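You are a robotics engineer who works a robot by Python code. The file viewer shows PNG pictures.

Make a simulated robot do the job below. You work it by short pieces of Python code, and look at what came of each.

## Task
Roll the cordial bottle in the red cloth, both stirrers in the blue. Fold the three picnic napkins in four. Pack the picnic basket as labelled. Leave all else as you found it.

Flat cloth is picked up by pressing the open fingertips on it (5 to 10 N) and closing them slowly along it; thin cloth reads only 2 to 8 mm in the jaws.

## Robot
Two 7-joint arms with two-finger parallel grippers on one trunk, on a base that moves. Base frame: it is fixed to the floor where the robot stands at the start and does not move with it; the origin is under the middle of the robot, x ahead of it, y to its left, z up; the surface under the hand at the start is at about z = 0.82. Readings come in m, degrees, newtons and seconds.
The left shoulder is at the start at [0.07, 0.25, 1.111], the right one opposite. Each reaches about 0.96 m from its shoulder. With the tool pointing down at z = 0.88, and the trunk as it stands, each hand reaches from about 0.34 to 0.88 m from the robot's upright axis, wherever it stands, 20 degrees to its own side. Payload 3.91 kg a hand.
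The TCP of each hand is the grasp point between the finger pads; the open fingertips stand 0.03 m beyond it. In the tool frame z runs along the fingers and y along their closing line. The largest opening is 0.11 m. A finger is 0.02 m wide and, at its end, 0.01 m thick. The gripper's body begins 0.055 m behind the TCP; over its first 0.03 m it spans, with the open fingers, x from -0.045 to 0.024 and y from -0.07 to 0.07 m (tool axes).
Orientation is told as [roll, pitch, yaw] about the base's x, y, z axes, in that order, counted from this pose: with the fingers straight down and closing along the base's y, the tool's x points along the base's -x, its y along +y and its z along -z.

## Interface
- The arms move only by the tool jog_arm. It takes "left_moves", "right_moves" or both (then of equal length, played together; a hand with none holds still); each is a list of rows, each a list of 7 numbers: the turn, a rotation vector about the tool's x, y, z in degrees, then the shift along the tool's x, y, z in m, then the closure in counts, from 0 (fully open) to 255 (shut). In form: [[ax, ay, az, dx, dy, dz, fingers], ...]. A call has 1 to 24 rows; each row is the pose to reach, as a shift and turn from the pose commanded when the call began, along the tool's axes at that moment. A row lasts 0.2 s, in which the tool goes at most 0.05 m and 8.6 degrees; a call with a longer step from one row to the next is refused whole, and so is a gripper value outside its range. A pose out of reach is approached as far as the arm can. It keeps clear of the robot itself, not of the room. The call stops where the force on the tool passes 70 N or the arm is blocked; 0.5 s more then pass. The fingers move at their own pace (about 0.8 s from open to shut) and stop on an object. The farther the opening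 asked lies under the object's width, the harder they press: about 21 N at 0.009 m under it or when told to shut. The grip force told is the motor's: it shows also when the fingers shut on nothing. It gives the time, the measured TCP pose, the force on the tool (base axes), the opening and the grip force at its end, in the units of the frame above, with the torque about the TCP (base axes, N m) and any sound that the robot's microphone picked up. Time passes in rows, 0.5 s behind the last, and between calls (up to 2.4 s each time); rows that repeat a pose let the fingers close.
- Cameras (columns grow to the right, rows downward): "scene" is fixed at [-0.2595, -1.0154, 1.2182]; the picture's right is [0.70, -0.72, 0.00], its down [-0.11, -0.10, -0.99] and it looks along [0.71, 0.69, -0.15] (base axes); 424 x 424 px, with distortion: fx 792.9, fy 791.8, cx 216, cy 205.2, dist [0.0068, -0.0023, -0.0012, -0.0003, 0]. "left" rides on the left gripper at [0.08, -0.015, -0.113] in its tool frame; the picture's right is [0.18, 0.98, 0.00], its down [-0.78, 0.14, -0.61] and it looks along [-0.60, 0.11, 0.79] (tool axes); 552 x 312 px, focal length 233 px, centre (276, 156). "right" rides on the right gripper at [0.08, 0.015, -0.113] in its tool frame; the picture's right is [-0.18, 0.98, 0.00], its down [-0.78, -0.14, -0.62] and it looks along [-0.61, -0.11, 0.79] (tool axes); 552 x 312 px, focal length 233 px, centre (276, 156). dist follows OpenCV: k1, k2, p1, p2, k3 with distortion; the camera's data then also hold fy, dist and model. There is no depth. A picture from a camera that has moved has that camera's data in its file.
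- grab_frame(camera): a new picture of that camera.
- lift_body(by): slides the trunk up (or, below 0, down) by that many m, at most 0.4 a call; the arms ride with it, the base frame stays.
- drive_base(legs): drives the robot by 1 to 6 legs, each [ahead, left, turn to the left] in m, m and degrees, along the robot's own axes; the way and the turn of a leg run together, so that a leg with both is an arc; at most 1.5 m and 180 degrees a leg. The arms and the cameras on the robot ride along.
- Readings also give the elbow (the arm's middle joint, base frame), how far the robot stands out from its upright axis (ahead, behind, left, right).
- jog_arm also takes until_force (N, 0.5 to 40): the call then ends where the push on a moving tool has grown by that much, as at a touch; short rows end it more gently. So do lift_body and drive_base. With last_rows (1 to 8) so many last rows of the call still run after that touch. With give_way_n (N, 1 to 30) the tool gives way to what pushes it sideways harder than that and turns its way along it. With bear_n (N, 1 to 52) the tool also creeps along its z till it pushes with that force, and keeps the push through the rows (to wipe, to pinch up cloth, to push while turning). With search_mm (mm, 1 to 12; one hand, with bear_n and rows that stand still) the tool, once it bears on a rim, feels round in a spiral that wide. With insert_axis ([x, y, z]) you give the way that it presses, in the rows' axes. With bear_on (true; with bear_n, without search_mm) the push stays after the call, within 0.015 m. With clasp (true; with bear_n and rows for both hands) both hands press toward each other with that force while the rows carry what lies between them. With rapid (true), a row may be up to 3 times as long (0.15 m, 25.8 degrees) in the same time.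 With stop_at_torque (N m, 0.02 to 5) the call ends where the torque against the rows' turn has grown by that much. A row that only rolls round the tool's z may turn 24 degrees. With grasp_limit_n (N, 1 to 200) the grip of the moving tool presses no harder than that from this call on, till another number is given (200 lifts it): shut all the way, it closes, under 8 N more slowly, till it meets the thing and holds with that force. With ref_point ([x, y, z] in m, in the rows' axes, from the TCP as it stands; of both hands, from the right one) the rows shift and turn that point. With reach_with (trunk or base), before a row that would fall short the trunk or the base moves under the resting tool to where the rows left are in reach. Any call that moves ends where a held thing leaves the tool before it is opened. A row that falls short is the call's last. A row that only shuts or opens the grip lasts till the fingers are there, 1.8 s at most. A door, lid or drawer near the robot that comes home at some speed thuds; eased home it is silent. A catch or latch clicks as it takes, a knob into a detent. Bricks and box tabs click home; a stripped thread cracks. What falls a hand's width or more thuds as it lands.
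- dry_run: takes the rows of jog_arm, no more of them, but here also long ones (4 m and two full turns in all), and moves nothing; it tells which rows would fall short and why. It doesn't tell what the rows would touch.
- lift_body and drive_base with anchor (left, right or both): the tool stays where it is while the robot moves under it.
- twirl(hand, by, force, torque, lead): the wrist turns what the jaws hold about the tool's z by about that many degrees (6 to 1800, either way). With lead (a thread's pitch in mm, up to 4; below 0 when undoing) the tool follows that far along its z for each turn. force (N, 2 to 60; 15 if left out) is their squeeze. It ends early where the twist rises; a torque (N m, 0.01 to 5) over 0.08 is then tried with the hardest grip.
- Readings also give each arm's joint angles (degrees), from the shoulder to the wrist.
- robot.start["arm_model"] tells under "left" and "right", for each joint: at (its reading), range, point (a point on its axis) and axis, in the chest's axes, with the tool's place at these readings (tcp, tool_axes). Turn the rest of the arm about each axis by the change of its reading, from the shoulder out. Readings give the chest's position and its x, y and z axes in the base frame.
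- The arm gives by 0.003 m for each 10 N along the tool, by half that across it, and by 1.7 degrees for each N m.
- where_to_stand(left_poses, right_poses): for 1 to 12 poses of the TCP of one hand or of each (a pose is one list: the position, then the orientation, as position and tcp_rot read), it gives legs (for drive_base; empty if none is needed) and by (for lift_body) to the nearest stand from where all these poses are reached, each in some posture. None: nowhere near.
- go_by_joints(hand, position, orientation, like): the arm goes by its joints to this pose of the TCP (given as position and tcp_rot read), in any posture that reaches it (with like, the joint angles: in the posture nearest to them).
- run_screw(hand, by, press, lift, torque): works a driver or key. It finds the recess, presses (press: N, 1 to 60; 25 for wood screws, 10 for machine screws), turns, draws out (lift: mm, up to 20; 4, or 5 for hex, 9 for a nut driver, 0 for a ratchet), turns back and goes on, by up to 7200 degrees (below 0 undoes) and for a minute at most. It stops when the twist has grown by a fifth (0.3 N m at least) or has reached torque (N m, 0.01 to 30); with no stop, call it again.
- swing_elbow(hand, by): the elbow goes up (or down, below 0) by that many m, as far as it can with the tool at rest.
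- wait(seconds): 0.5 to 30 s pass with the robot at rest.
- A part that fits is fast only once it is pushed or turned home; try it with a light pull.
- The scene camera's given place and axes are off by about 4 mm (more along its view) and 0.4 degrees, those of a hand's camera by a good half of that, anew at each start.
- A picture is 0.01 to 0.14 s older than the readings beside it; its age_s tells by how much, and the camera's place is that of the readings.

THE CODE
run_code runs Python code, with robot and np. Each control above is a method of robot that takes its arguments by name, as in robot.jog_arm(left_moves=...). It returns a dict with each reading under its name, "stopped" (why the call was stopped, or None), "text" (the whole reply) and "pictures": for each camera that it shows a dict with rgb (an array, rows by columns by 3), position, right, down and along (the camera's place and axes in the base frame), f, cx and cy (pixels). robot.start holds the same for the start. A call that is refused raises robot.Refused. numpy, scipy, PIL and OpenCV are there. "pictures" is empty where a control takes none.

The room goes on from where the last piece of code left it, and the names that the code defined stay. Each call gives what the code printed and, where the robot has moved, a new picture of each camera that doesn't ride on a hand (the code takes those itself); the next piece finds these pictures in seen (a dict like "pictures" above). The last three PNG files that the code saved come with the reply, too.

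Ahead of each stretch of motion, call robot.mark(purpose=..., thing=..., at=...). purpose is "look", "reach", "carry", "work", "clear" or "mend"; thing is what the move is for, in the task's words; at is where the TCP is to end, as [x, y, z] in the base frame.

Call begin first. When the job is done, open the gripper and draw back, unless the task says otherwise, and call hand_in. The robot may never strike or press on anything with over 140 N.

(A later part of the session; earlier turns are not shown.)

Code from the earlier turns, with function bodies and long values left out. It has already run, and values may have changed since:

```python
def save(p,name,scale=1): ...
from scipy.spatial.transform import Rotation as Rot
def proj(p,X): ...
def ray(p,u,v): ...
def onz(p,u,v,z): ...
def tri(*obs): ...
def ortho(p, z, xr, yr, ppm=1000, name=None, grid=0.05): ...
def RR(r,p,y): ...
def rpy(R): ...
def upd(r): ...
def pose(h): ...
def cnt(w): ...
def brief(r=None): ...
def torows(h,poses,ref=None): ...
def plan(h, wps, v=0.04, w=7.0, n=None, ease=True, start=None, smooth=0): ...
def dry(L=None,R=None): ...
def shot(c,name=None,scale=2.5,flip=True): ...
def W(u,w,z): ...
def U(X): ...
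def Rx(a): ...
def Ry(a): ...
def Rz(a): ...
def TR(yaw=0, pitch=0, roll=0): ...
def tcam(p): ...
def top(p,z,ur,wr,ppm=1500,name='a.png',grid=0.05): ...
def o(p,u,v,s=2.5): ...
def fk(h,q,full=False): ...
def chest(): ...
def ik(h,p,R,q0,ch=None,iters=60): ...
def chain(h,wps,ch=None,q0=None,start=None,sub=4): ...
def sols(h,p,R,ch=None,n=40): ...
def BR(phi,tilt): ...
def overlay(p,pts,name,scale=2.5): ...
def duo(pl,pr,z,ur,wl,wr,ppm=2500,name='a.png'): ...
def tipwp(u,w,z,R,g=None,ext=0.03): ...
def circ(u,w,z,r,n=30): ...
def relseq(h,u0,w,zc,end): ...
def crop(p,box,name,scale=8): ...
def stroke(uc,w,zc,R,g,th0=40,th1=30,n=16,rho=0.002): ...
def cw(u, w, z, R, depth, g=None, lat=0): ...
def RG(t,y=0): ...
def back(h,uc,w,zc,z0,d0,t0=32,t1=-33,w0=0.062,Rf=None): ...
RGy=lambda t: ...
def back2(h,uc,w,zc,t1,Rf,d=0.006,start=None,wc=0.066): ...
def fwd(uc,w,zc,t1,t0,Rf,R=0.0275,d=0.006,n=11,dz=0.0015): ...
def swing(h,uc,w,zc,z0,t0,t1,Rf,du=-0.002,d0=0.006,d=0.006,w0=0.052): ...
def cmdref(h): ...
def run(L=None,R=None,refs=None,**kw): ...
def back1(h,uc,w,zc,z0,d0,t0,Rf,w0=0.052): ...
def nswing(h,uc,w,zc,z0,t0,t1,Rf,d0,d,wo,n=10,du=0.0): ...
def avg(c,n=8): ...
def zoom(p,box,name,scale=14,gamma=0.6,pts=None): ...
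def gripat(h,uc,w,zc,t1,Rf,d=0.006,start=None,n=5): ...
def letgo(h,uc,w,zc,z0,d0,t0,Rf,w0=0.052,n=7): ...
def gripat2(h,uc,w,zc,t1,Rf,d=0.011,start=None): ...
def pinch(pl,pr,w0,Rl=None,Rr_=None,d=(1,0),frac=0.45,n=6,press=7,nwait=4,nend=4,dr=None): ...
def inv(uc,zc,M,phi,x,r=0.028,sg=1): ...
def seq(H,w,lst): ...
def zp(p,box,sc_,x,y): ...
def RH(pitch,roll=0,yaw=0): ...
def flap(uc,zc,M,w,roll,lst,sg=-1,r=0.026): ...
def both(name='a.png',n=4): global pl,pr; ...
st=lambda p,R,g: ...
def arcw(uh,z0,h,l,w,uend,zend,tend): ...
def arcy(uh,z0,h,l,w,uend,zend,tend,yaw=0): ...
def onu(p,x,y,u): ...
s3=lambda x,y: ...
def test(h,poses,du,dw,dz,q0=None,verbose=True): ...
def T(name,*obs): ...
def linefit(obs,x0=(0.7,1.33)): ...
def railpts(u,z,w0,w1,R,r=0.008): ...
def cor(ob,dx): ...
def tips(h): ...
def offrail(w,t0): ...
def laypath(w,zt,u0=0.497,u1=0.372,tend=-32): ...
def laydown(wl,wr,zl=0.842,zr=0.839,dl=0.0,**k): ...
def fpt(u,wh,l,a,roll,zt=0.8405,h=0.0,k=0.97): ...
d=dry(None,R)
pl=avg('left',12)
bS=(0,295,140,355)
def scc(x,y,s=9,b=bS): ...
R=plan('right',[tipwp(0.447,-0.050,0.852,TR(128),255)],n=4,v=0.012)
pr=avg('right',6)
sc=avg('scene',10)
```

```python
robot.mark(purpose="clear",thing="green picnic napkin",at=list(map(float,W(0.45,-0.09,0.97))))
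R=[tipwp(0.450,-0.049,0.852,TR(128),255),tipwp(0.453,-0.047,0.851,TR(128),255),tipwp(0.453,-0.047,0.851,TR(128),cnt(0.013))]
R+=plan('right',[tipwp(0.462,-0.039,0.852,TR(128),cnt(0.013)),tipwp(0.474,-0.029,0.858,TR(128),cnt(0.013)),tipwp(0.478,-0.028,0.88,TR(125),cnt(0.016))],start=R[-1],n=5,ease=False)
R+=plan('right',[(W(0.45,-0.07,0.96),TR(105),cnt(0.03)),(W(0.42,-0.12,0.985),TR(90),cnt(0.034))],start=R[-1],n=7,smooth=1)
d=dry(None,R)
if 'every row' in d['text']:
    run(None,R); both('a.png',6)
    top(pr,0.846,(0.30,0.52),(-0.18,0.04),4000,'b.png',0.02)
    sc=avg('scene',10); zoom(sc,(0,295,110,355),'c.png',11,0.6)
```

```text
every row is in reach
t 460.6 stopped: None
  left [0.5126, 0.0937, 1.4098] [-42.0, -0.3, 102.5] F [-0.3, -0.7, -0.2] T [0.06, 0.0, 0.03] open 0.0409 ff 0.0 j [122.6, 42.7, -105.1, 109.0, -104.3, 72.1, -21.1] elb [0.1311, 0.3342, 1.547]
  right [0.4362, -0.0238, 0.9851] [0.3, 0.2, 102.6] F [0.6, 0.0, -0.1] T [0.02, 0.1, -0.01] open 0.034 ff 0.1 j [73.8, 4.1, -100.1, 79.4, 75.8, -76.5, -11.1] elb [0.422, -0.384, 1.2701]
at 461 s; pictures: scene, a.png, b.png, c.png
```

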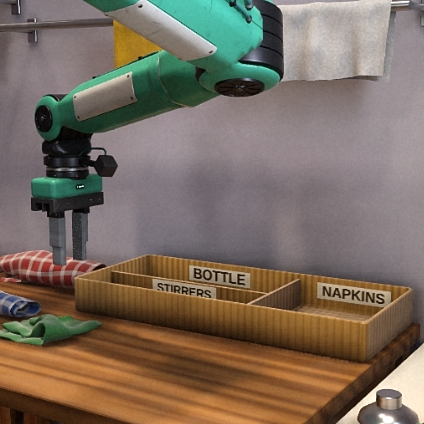

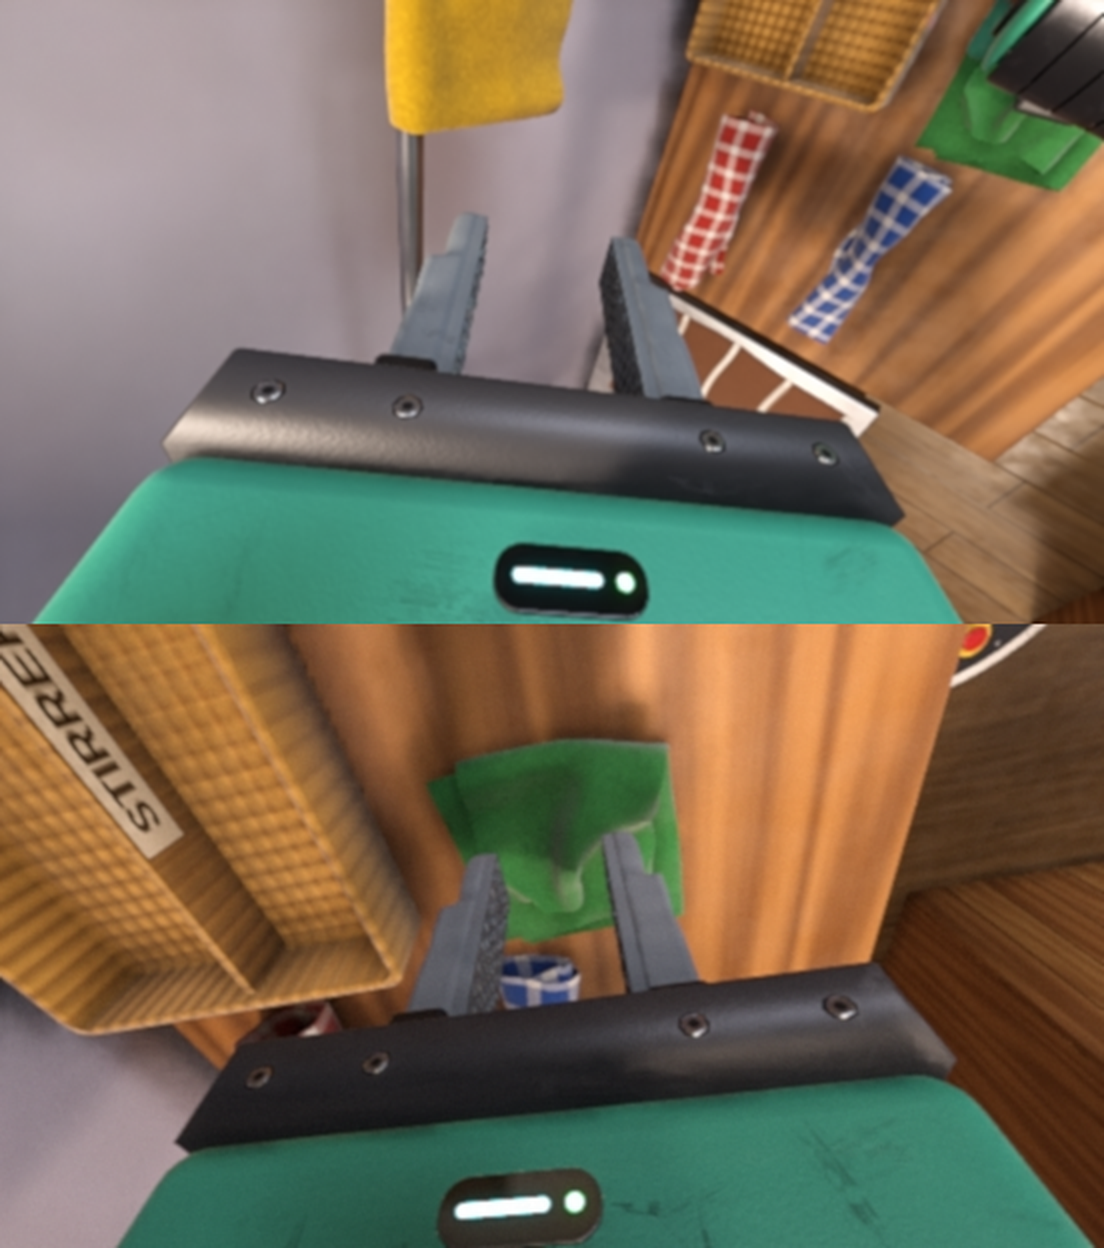

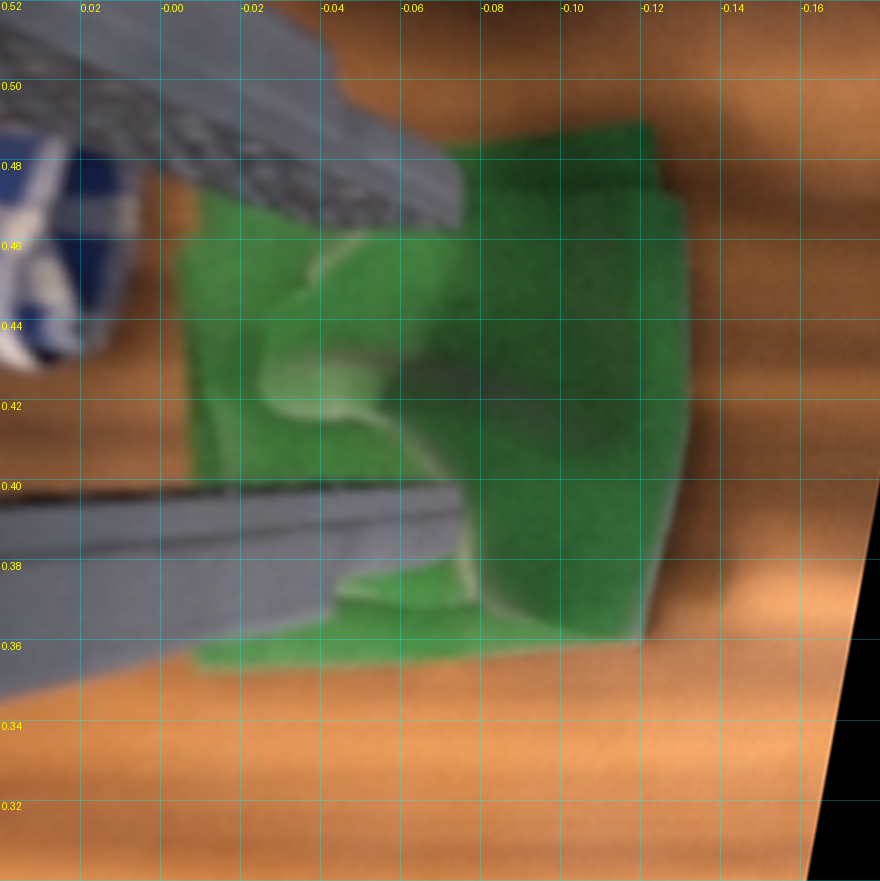

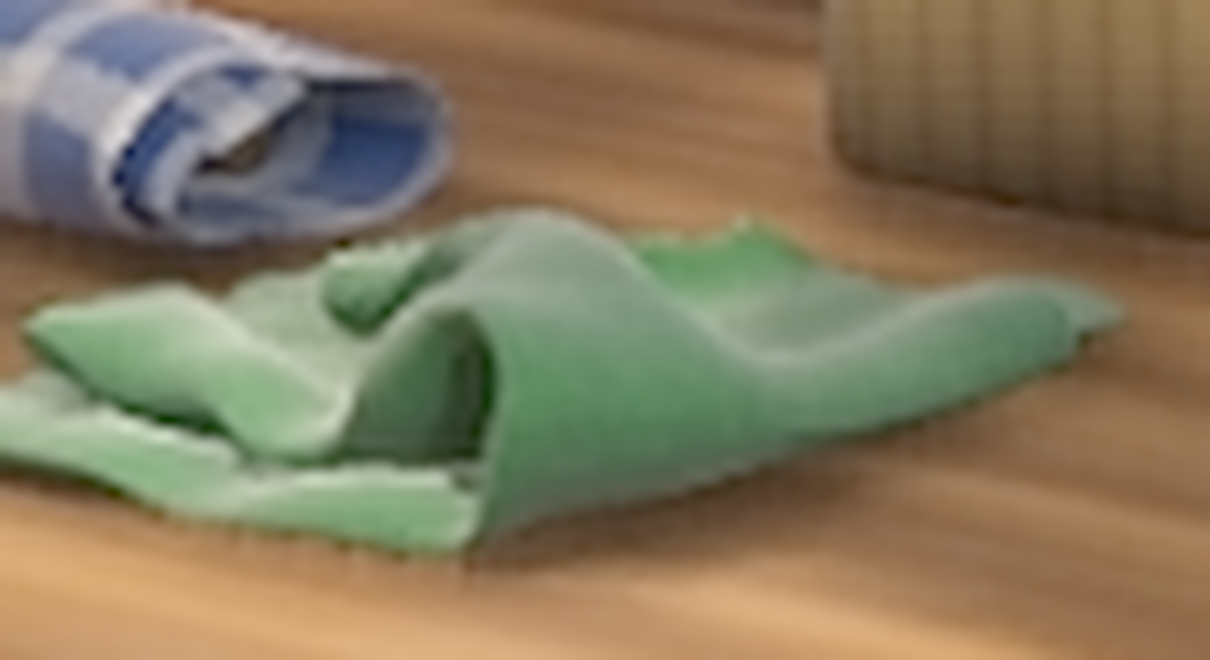

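```python
def RF(t=10,roll=0): return TR(180,t,roll)
def RN(t=10,roll=0): return TR(0,-t,roll)
for t,sp in[(8,0.08),(12,0.08),(15,0.08),(10,0.09)]:
    uc=0.417
    Lw=[(W(0.48,0.05,1.15),TR(135,0,0),cnt(0.04)),tipwp(uc+sp/2+0.02,-0.12,0.93,RF(t),cnt(0.04)),tipwp(uc+sp/2,-0.12,0.845,RF(t),cnt(0.04)),tipwp(uc+sp/2,-0.08,0.97,RF(t),cnt(0.04)),tipwp(uc+sp/2,-0.14,0.85,RF(t,25),cnt(0.04))]
    Rw=[(W(0.38,-0.14,0.96),TR(45,-5,0),cnt(0.04)),tipwp(uc-sp/2-0.02,-0.12,0.93,RN(t),cnt(0.04)),tipwp(uc-sp/2,-0.12,0.842,RN(t),cnt(0.04)),tipwp(uc-sp/2,-0.08,0.97,RN(t),cnt(0.04)),tipwp(uc-sp/2,-0.14,0.85,RN(t,25),cnt(0.04))]
    print(t,sp); d=dry(Lw,Rw)
cp,cR=chest(); test('left',[(a,b) for a,b,c in Lw],0,0,0); test('right',[(a,b) for a,b,c in Rw],0,0,0)
```

```text
8 0.08
every row is in reach
12 0.08
every row is in reach
15 0.08
every row is in reach
10 0.09
every row is in reach
   left [0.48 0.05 1.15] err 0.000 0.0 [  93.   46. -101.   97.  -89.   81.    6.] [0.23 0.32 1.4 ]
   left [ 0.487 -0.12   0.96 ] err 0.000 0.0 [ 73.  19. -99.  73. -93.  77.  54.] [0.31 0.16 1.27]
   left [ 0.467 -0.12   0.875] err 0.000 0.0 [  64.   18.  -98.   67. -100.   73.   52.] [0.29 0.15 1.21]
   left [ 0.467 -0.08   1.   ] err 0.000 0.0 [ 75.  27. -97.  83. -93.  80.  56.] [0.29 0.21 1.29]
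   left [ 0.467 -0.152  0.877] err 0.000 0.0 [  67.    1. -107.   53. -104.   89.   61.] [0.31 0.03 1.22]
   right [ 0.38 -0.14  0.96] err 0.000 0.0 [ 67.   9. -98.  90.  62. -79.  41.] [ 0.31 -0.5   1.23]
   right [ 0.347 -0.12   0.96 ] err 0.000 0.0 [ 63.   7. -96.  94.  52. -83.  92.] [ 0.3  -0.49  1.2 ]
   right [ 0.367 -0.12   0.872] err 0.000 0.0 [ 54.   5. -95.  82.  44. -77.  84.] [ 0.27 -0.47  1.15]
   right [ 0.367 -0.08   1.   ] err 0.000 0.0 [ 68.   2. -95.  89.  58. -84.  91.] [ 0.32 -0.45  1.23]
   right [ 0.367 -0.152  0.877] err 0.000 0.0 [ 48.  20. -89.  92.  45. -52.  80.] [ 0.23 -0.58  1.13]
at 461 s; pictures: scene
```

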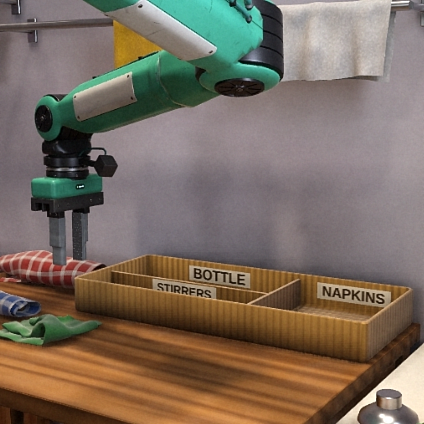

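```python
RFa,RNa=RF(8,5),RN(8,5)
uF,uN=0.459,0.378   # left frame / right frame
wF,wN=-0.126,-0.120
robot.mark(purpose="mend",thing="green picnic napkin",at=list(map(float,tipwp(uF,wF,0.846,RFa)[0])))
L=plan('left',[(W(0.52,-0.02,1.25),TR(125,-18,0),cnt(0.04)),(W(0.51,-0.08,1.05),TR(165,2,2),cnt(0.04)),tipwp(uF+0.008,wF,0.915,RFa,cnt(0.04)),tipwp(uF+0.003,wF,0.885,RFa,cnt(0.04))],n=19,smooth=1)
R=plan('right',[(W(0.365,-0.135,0.96),TR(20,-6,4),cnt(0.04)),tipwp(uN-0.008,wN,0.905,RNa,cnt(0.04)),tipwp(uN-0.003,wN,0.882,RNa,cnt(0.04))],n=16,smooth=1)
R+=[R[-1]]*3
d=dry(L,R)
print(max(np.linalg.norm(a[0]-b[0]) for a,b in zip(L[1:],L[:-1])),max(np.degrees(Rot.from_matrix(a[1].T@b[1]).magnitude()) for Q in(L,R) for a,b in zip(Q[1:],Q[:-1])))
if 'every row' in d['text']:
    run(L,R); both('a.png',6)
    sc=avg('scene',10); zoom(sc,(0,200,160,360),'c.png',7,0.7)
```

```text
every row is in reach
0.036976462589562366 6.517357812401356
t 464.9 stopped: None
  left [0.4834, -0.0242, 0.9152] [-5.0, -7.9, -166.4] F [-0.2, -0.2, 0.4] T [0.03, -0.04, 0.0] open 0.0409 ff 0.1 j [78.1, 14.5, -116.1, 73.3, -88.7, 67.1, 60.5] elb [0.2869, 0.192, 1.297]
  right [0.3889, -0.0387, 0.9109] [5.3, -7.9, 11.7] F [0.6, -0.2, 0.1] T [0.04, 0.09, 0.0] open 0.0403 ff 0.1 j [58.4, 8.6, -95.1, 87.7, 50.8, -74.0, 86.1] elb [0.386, -0.425, 1.176]
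at 465 s; pictures: scene, a.png, c.png
```

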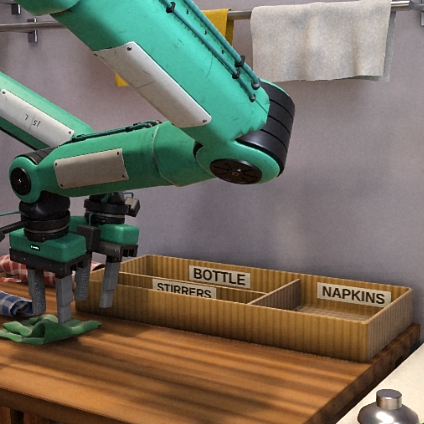

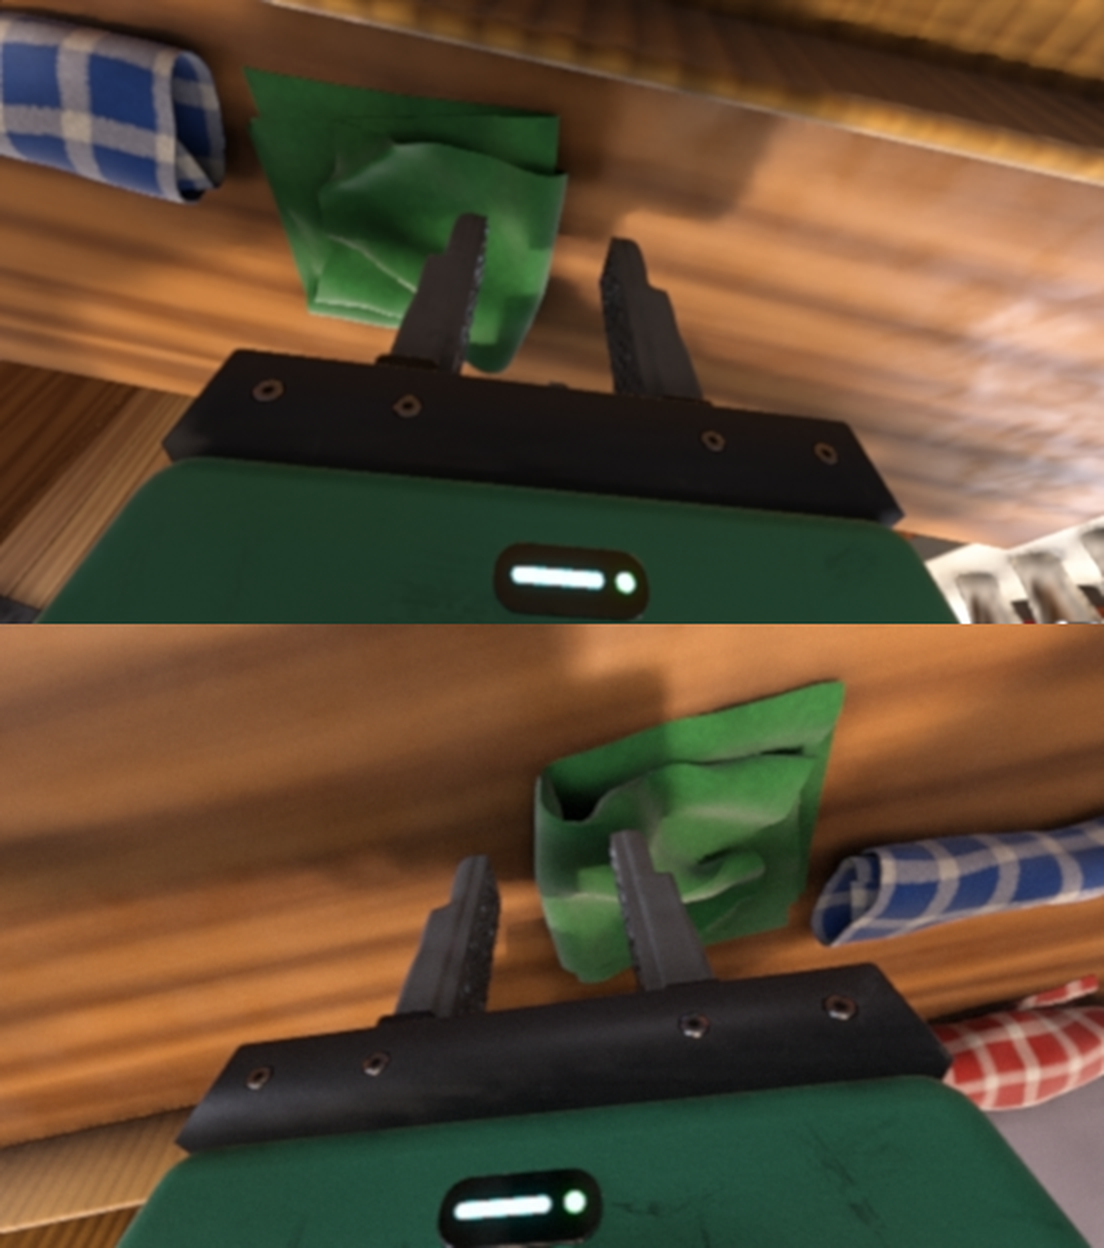

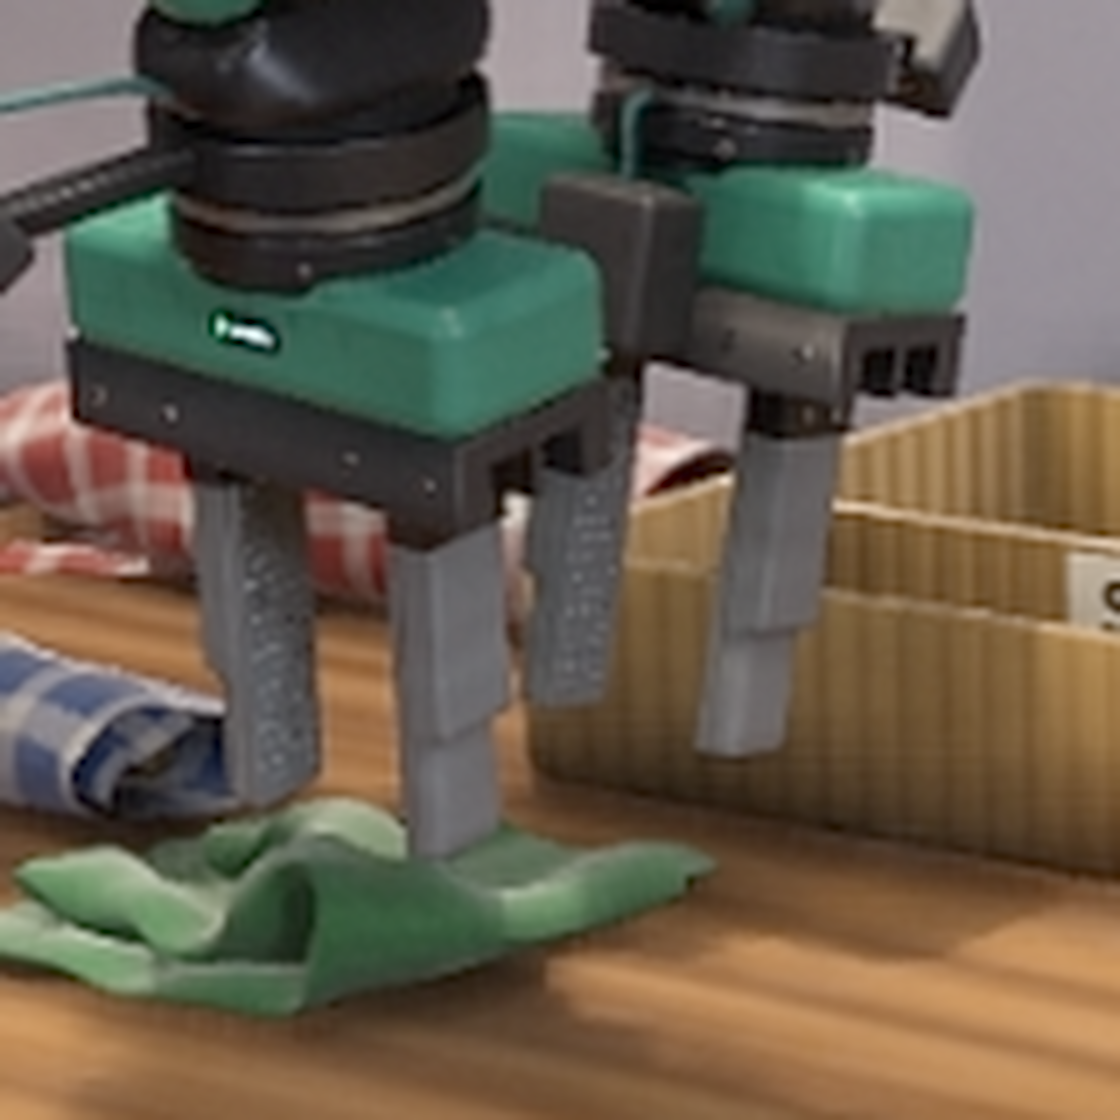

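```python
def fixcam(p,h):
    q=dict(p); q['cx']=p['cx']+(-3 if h=='left' else 1.2); return q
duo(fixcam(pl,'left'),fixcam(pr,'right'),0.845,(0.32,0.51),(-0.16,0.02),(-0.16,0.02),3300,'b.png')
```

```text
at 465 s; pictures: b.png
```

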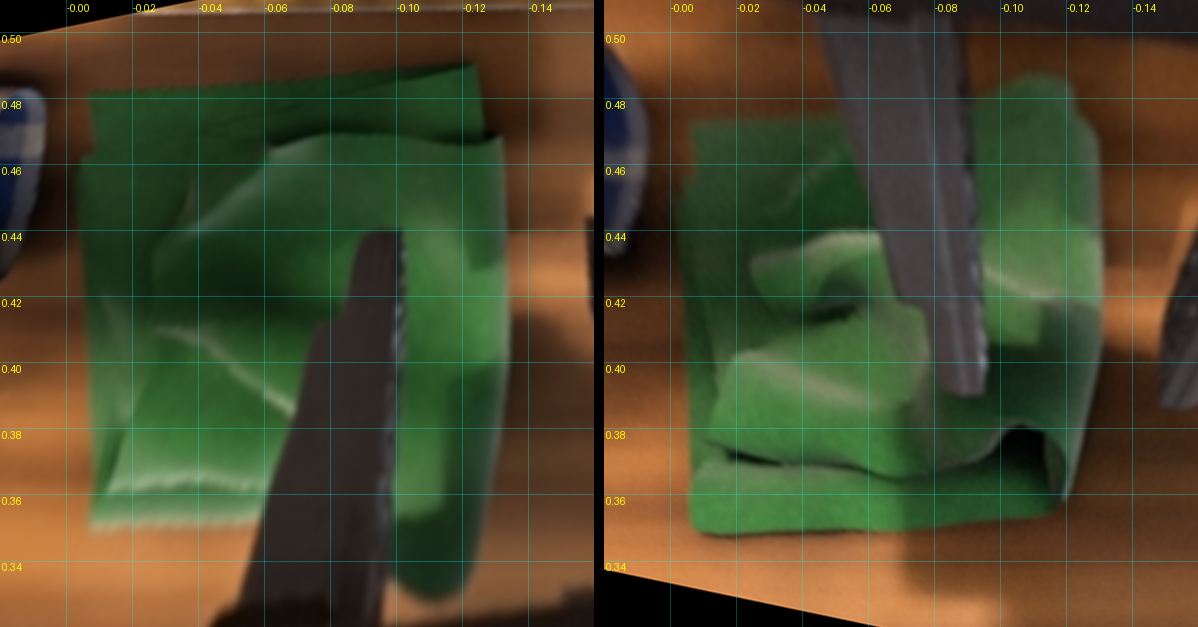

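```python
def pinch2(tl,tr,w0,Rl,Rr_,d=(0,1),frac=0.45,n=7,press=5,nwait=4,nend=4,**kw):
    seq={}
    for h,p,R in(('left',tl,Rl),('right',tr,Rr_)):
        if p is None: seq[h]=None; continue
        p=np.array(p,float); Q=[tipwp(*p,R,cnt(w0))]*nwait
        for i in range(1,n+1):
            w=w0*(1-i/n); Q.append(tipwp(*(p+np.array([d[0],d[1],0])*frac*(w0-w)),R,cnt(max(0,w-w0/n*0.5))))
        seq[h]=Q+[Q[-1]]*nend
    return run(seq['left'],seq['right'],bear_n=press,**kw)
tl=(0.456,-0.122,0.849); tr=(0.376,-0.122,0.846)
L=plan('left',[tipwp(*tl,RFa,cnt(0.04))],v=0.015,n=4); R=plan('right',[tipwp(*tr,RNa,cnt(0.04))],v=0.015,n=4)
d=dry(L,R)
if 'every row' in d['text']:
    run(L,R); both('b.png',3)
    pinch2(tl,tr,0.04,RFa,RNa,press=4); print(tips('left'),tips('right'))
    both('a.png',4); sc=avg('scene',10); zoom(sc,(0,260,130,360),'c.png',8,0.7)
```

```text
every row is in reach
t 466.2 stopped: None
  left [0.4764, -0.0207, 0.8784] [-4.9, -7.9, -166.4] F [-0.2, -0.1, 0.0] T [0.02, -0.06, 0.02] open 0.0409 ff 0.0 j [74.7, 13.8, -117.0, 70.4, -90.3, 64.6, 59.5] elb [0.2831, 0.1861, 1.274]
  right [0.3902, -0.0398, 0.8761] [4.8, -8.1, 12.3] F [0.7, -0.3, 0.2] T [0.05, 0.1, 0.0] open 0.0403 ff 0.0 j [55.9, 7.6, -96.3, 83.4, 48.8, -71.1, 84.2] elb [0.3752, -0.42, 1.161]
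t 469.4 stopped: None
  left [0.4708, -0.0031, 0.8744] [-5.3, -8.2, -166.8] F [-0.6, -1.1, 3.7] T [0.02, -0.03, 0.01] open 0.0089 ff 20.0 j [74.6, 15.6, -117.4, 71.2, -90.6, 64.4, 58.3] elb [0.278, 0.1979, 1.2741]
  right [0.3872, -0.0214, 0.8719] [5.4, -8.4, 11.6] F [2.8, 0.2, 4.4] T [0.11, 0.06, -0.01] open 0.0033 ff 21.0 j [55.1, 5.1, -95.8, 80.5, 48.0, -70.6, 84.5] elb [0.3689, -0.4039, 1.155]
[ 0.4543 -0.1038  0.8448] [ 0.3774 -0.1033  0.8424]
at 469 s; pictures: scene, b.png, a.png, c.png
```

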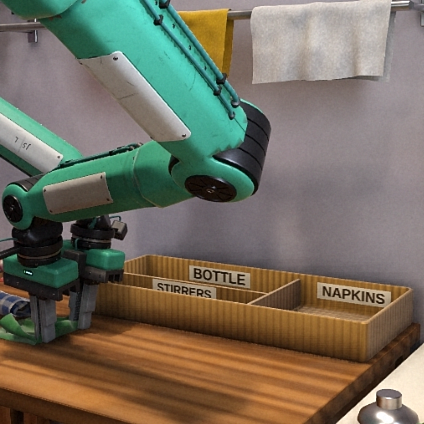

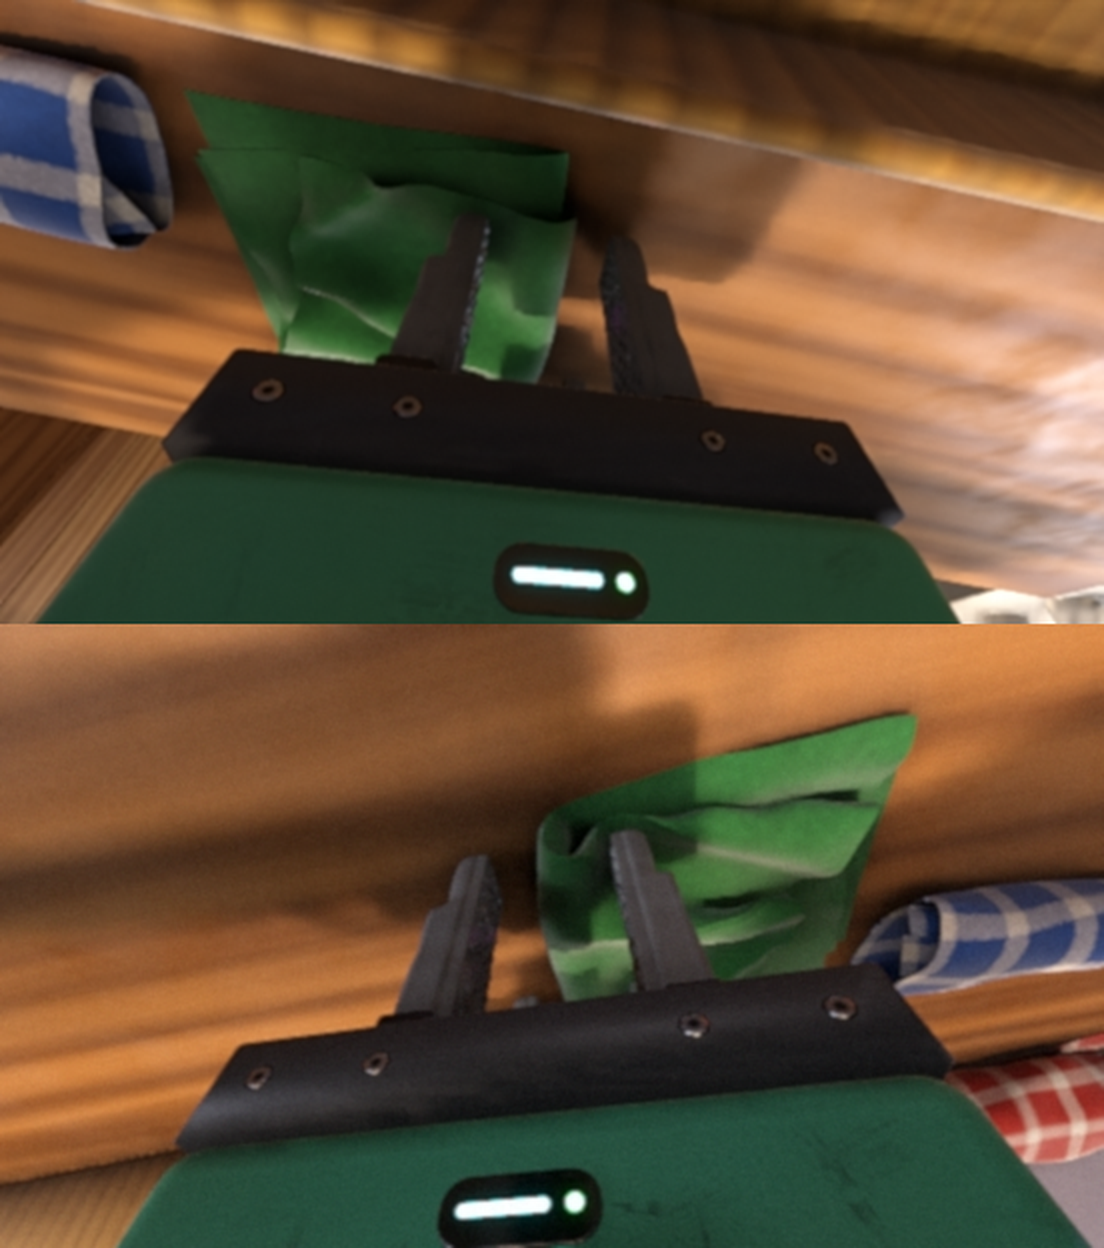

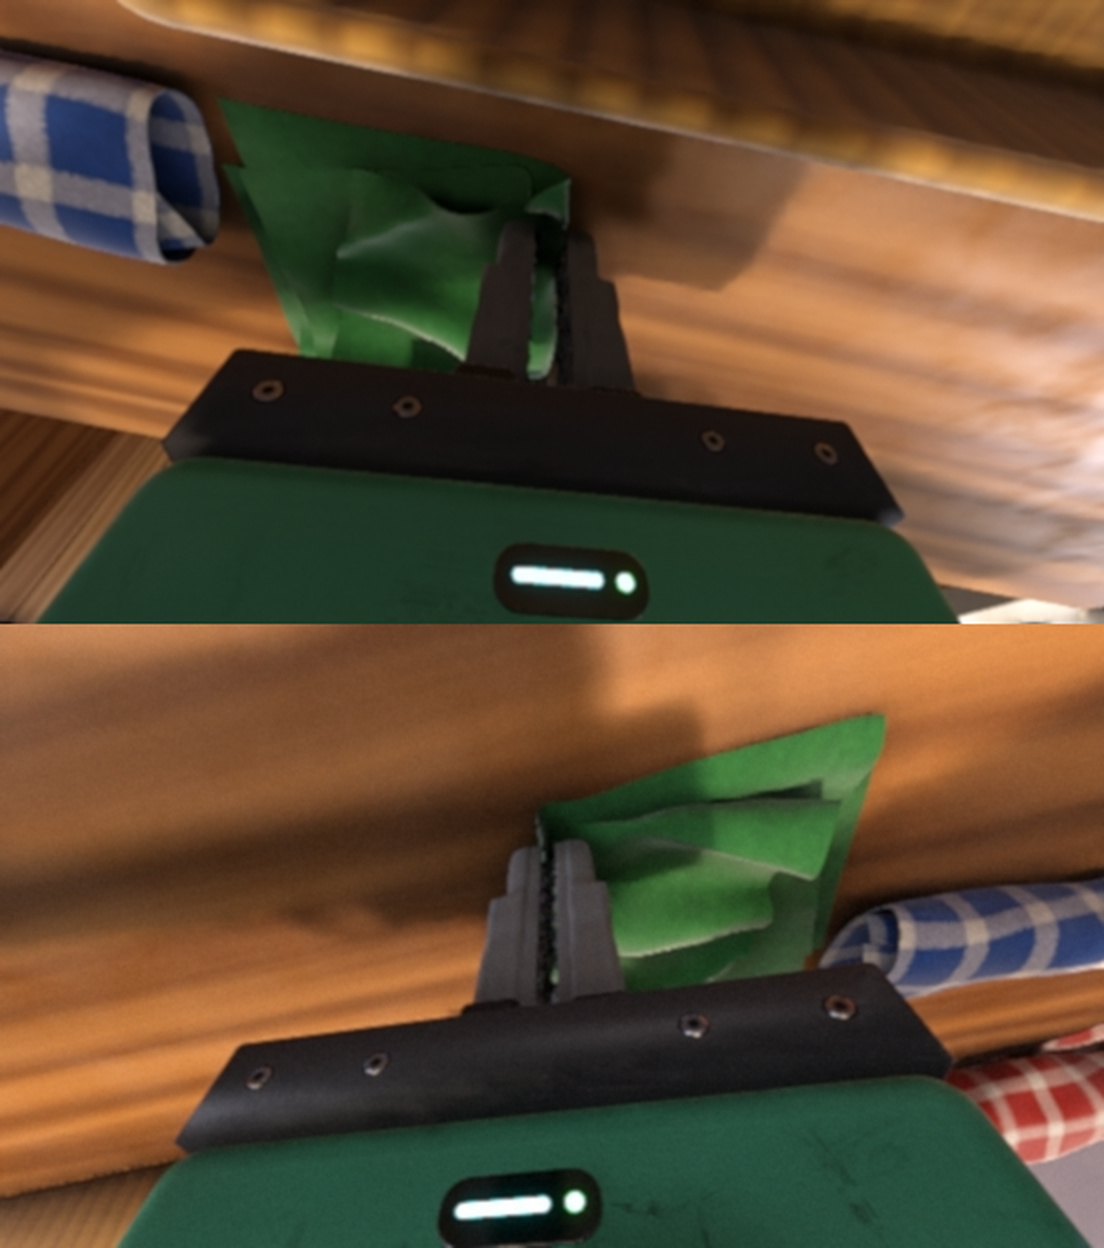

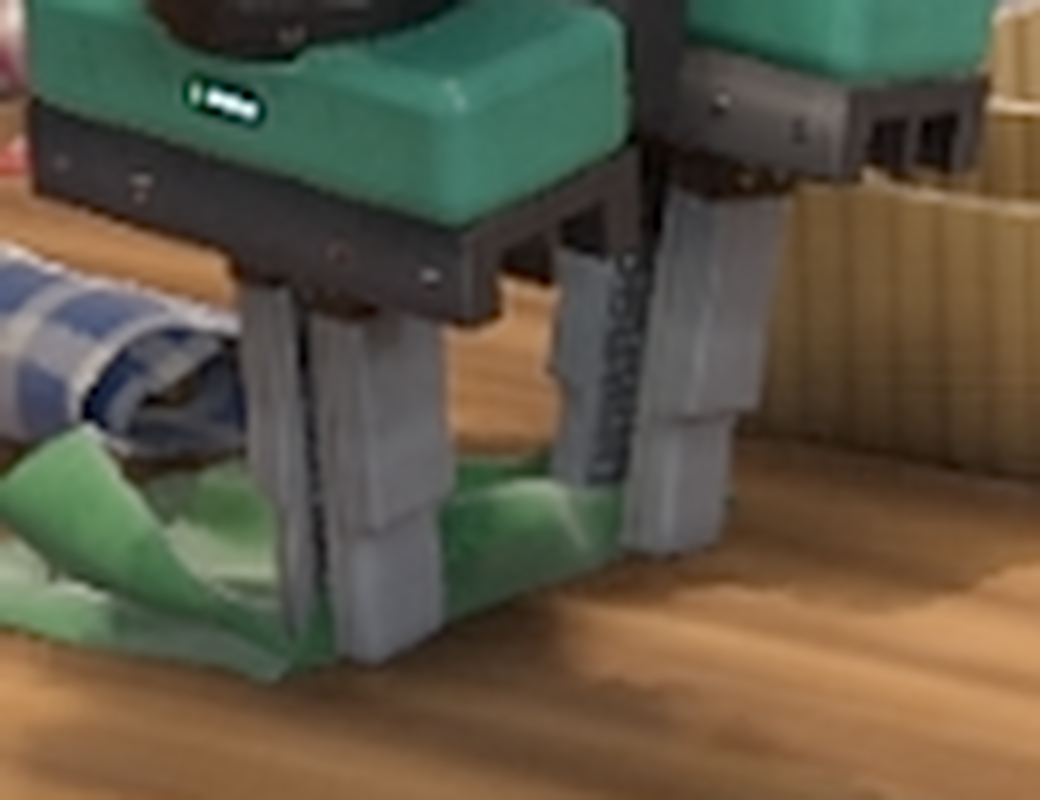

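```python
robot.mark(purpose="mend",thing="green picnic napkin",at=list(map(float,tipwp(0.456,-0.055,0.965,RF(8))[0])))
def liftF(u,zt,Rf,w0,w1): return [tipwp(u,w0+0.003,zt+0.02,Rf(8,4),255),tipwp(u,0.5*(w0+w1),zt+0.07,Rf(8,2),255),tipwp(u,w1,zt+0.123,Rf(8,0),255)]
L=plan('left',liftF(0.4555,0.842,RF,-0.104,-0.055),n=8,smooth=1); R=plan('right',liftF(0.3765,0.839,RN,-0.104,-0.055),n=8,smooth=1)
d=dry(L,R)
if 'every row' in d['text']:
    run(L,R); both('a.png',4); sc=avg('scene',10); zoom(sc,(0,220,130,360),'c.png',7,0.7)
```

```text
every row is in reach
t 471.5 stopped: None
  left [0.4605, 0.048, 0.9949] [0.0, -8.0, -167.2] F [-0.5, 0.0, -0.1] T [0.0, -0.08, 0.0] open 0.0089 ff 19.9 j [84.9, 29.5, -112.9, 87.7, -86.7, 68.6, 56.9] elb [0.2389, 0.281, 1.3471]
  right [0.3758, 0.0284, 0.9909] [0.2, -7.6, 12.9] F [0.7, -0.5, 0.1] T [0.08, 0.1, 0.0] open 0.003 ff 21.1 j [63.5, -2.1, -90.5, 83.1, 55.8, -86.6, 86.4] elb [0.3869, -0.348, 1.208]
at 472 s; pictures: scene, a.png, c.png
```

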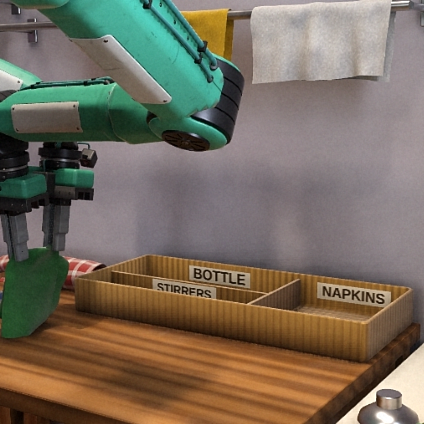

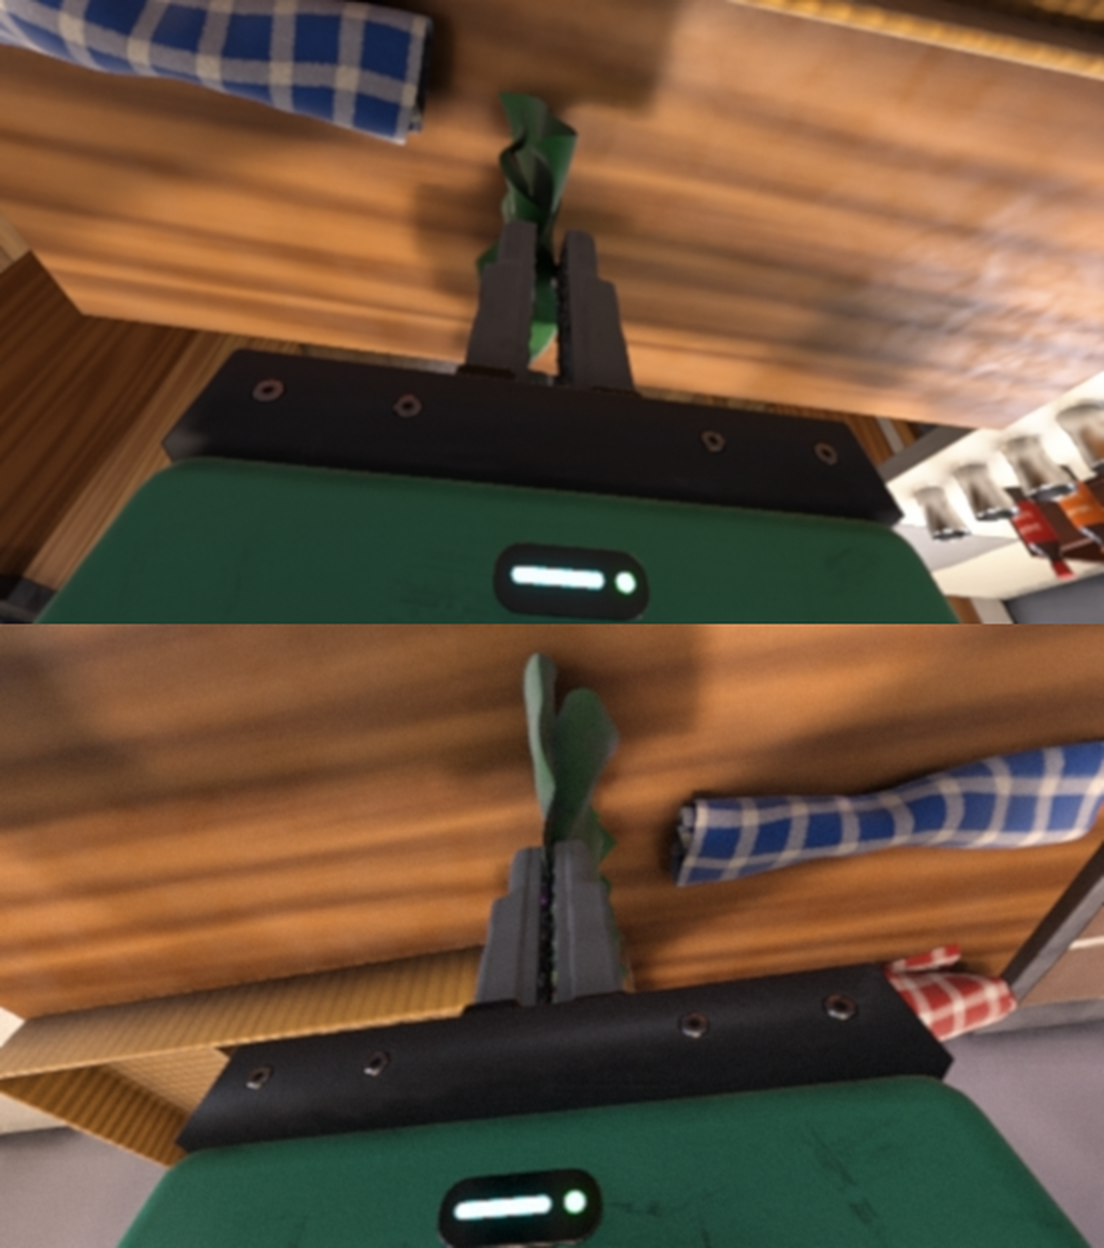

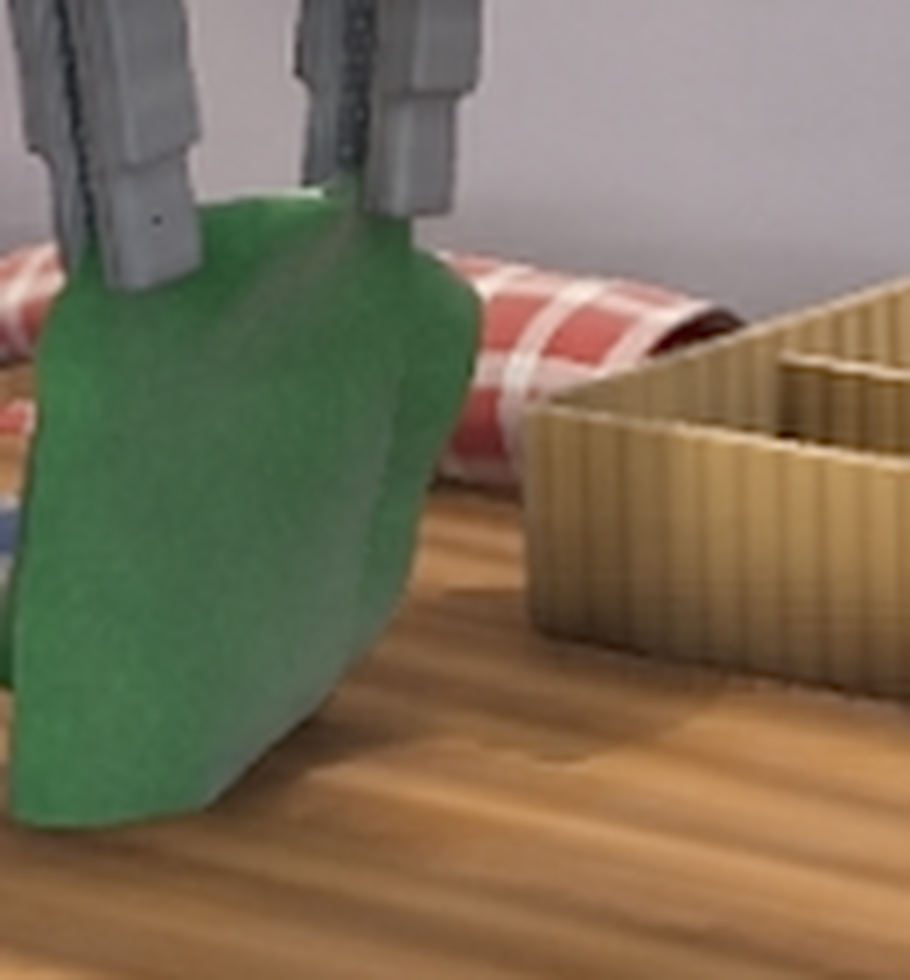

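```python
def layF(u,zt,Rf,w0,w1,rend=24,t=8,top_=0.126):
    s=np.sign(w1-w0); ro=-s
    return [tipwp(u,w0+s*0.006,zt+top_-0.008,Rf(t,ro*4),255),tipwp(u,w0+s*0.035,zt+top_-0.032,Rf(t,ro*10),255),tipwp(u,w1-s*0.03,zt+0.036,Rf(t,ro*rend*0.9),255),tipwp(u,w1-s*0.007,zt+0.018,Rf(t,ro*rend),255),tipwp(u,w1,zt+0.015,Rf(t,ro*rend),255)]
robot.mark(purpose="carry",thing="green picnic napkin",at=list(map(float,tipwp(0.456,-0.148,0.857,RF(8,24))[0])))
out=[]
for h,u,zt,Rf in(('left',0.4555,0.842,RF),('right',0.3765,0.839,RN)):
    A=plan(h,[tipwp(u,-0.026,zt+0.127,Rf(8,2),255)],n=3,ease=False); A+=plan(h,layF(u,zt,Rf,-0.024,-0.148),start=A[-1],n=12,smooth=1); out.append(A)
L,R=out
d=dry(L,R)
if 'every row' in d['text']:
    run(L,R); both('a.png',4); sc=avg('scene',10); zoom(sc,(0,260,130,360),'c.png',8,0.7)
```

```text
every row is in reach
t 475.8 stopped: None
  left [0.4844, -0.0554, 0.8838] [-24.0, -7.1, -164.0] F [-0.7, 0.1, 0.2] T [-0.05, -0.06, 0.0] open 0.0089 ff 20.0 j [74.7, 0.1, -121.8, 59.4, -91.6, 79.7, 66.0] elb [0.3111, 0.096, 1.27]
  right [0.3981, -0.0747, 0.8813] [24.1, -7.2, 9.7] F [1.2, -0.2, 1.1] T [0.05, 0.08, 0.02] open 0.003 ff 21.4 j [50.0, 20.6, -89.5, 92.2, 49.1, -53.6, 78.1] elb [0.3591, -0.5151, 1.1409]
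at 476 s; pictures: scene, a.png, c.png
```

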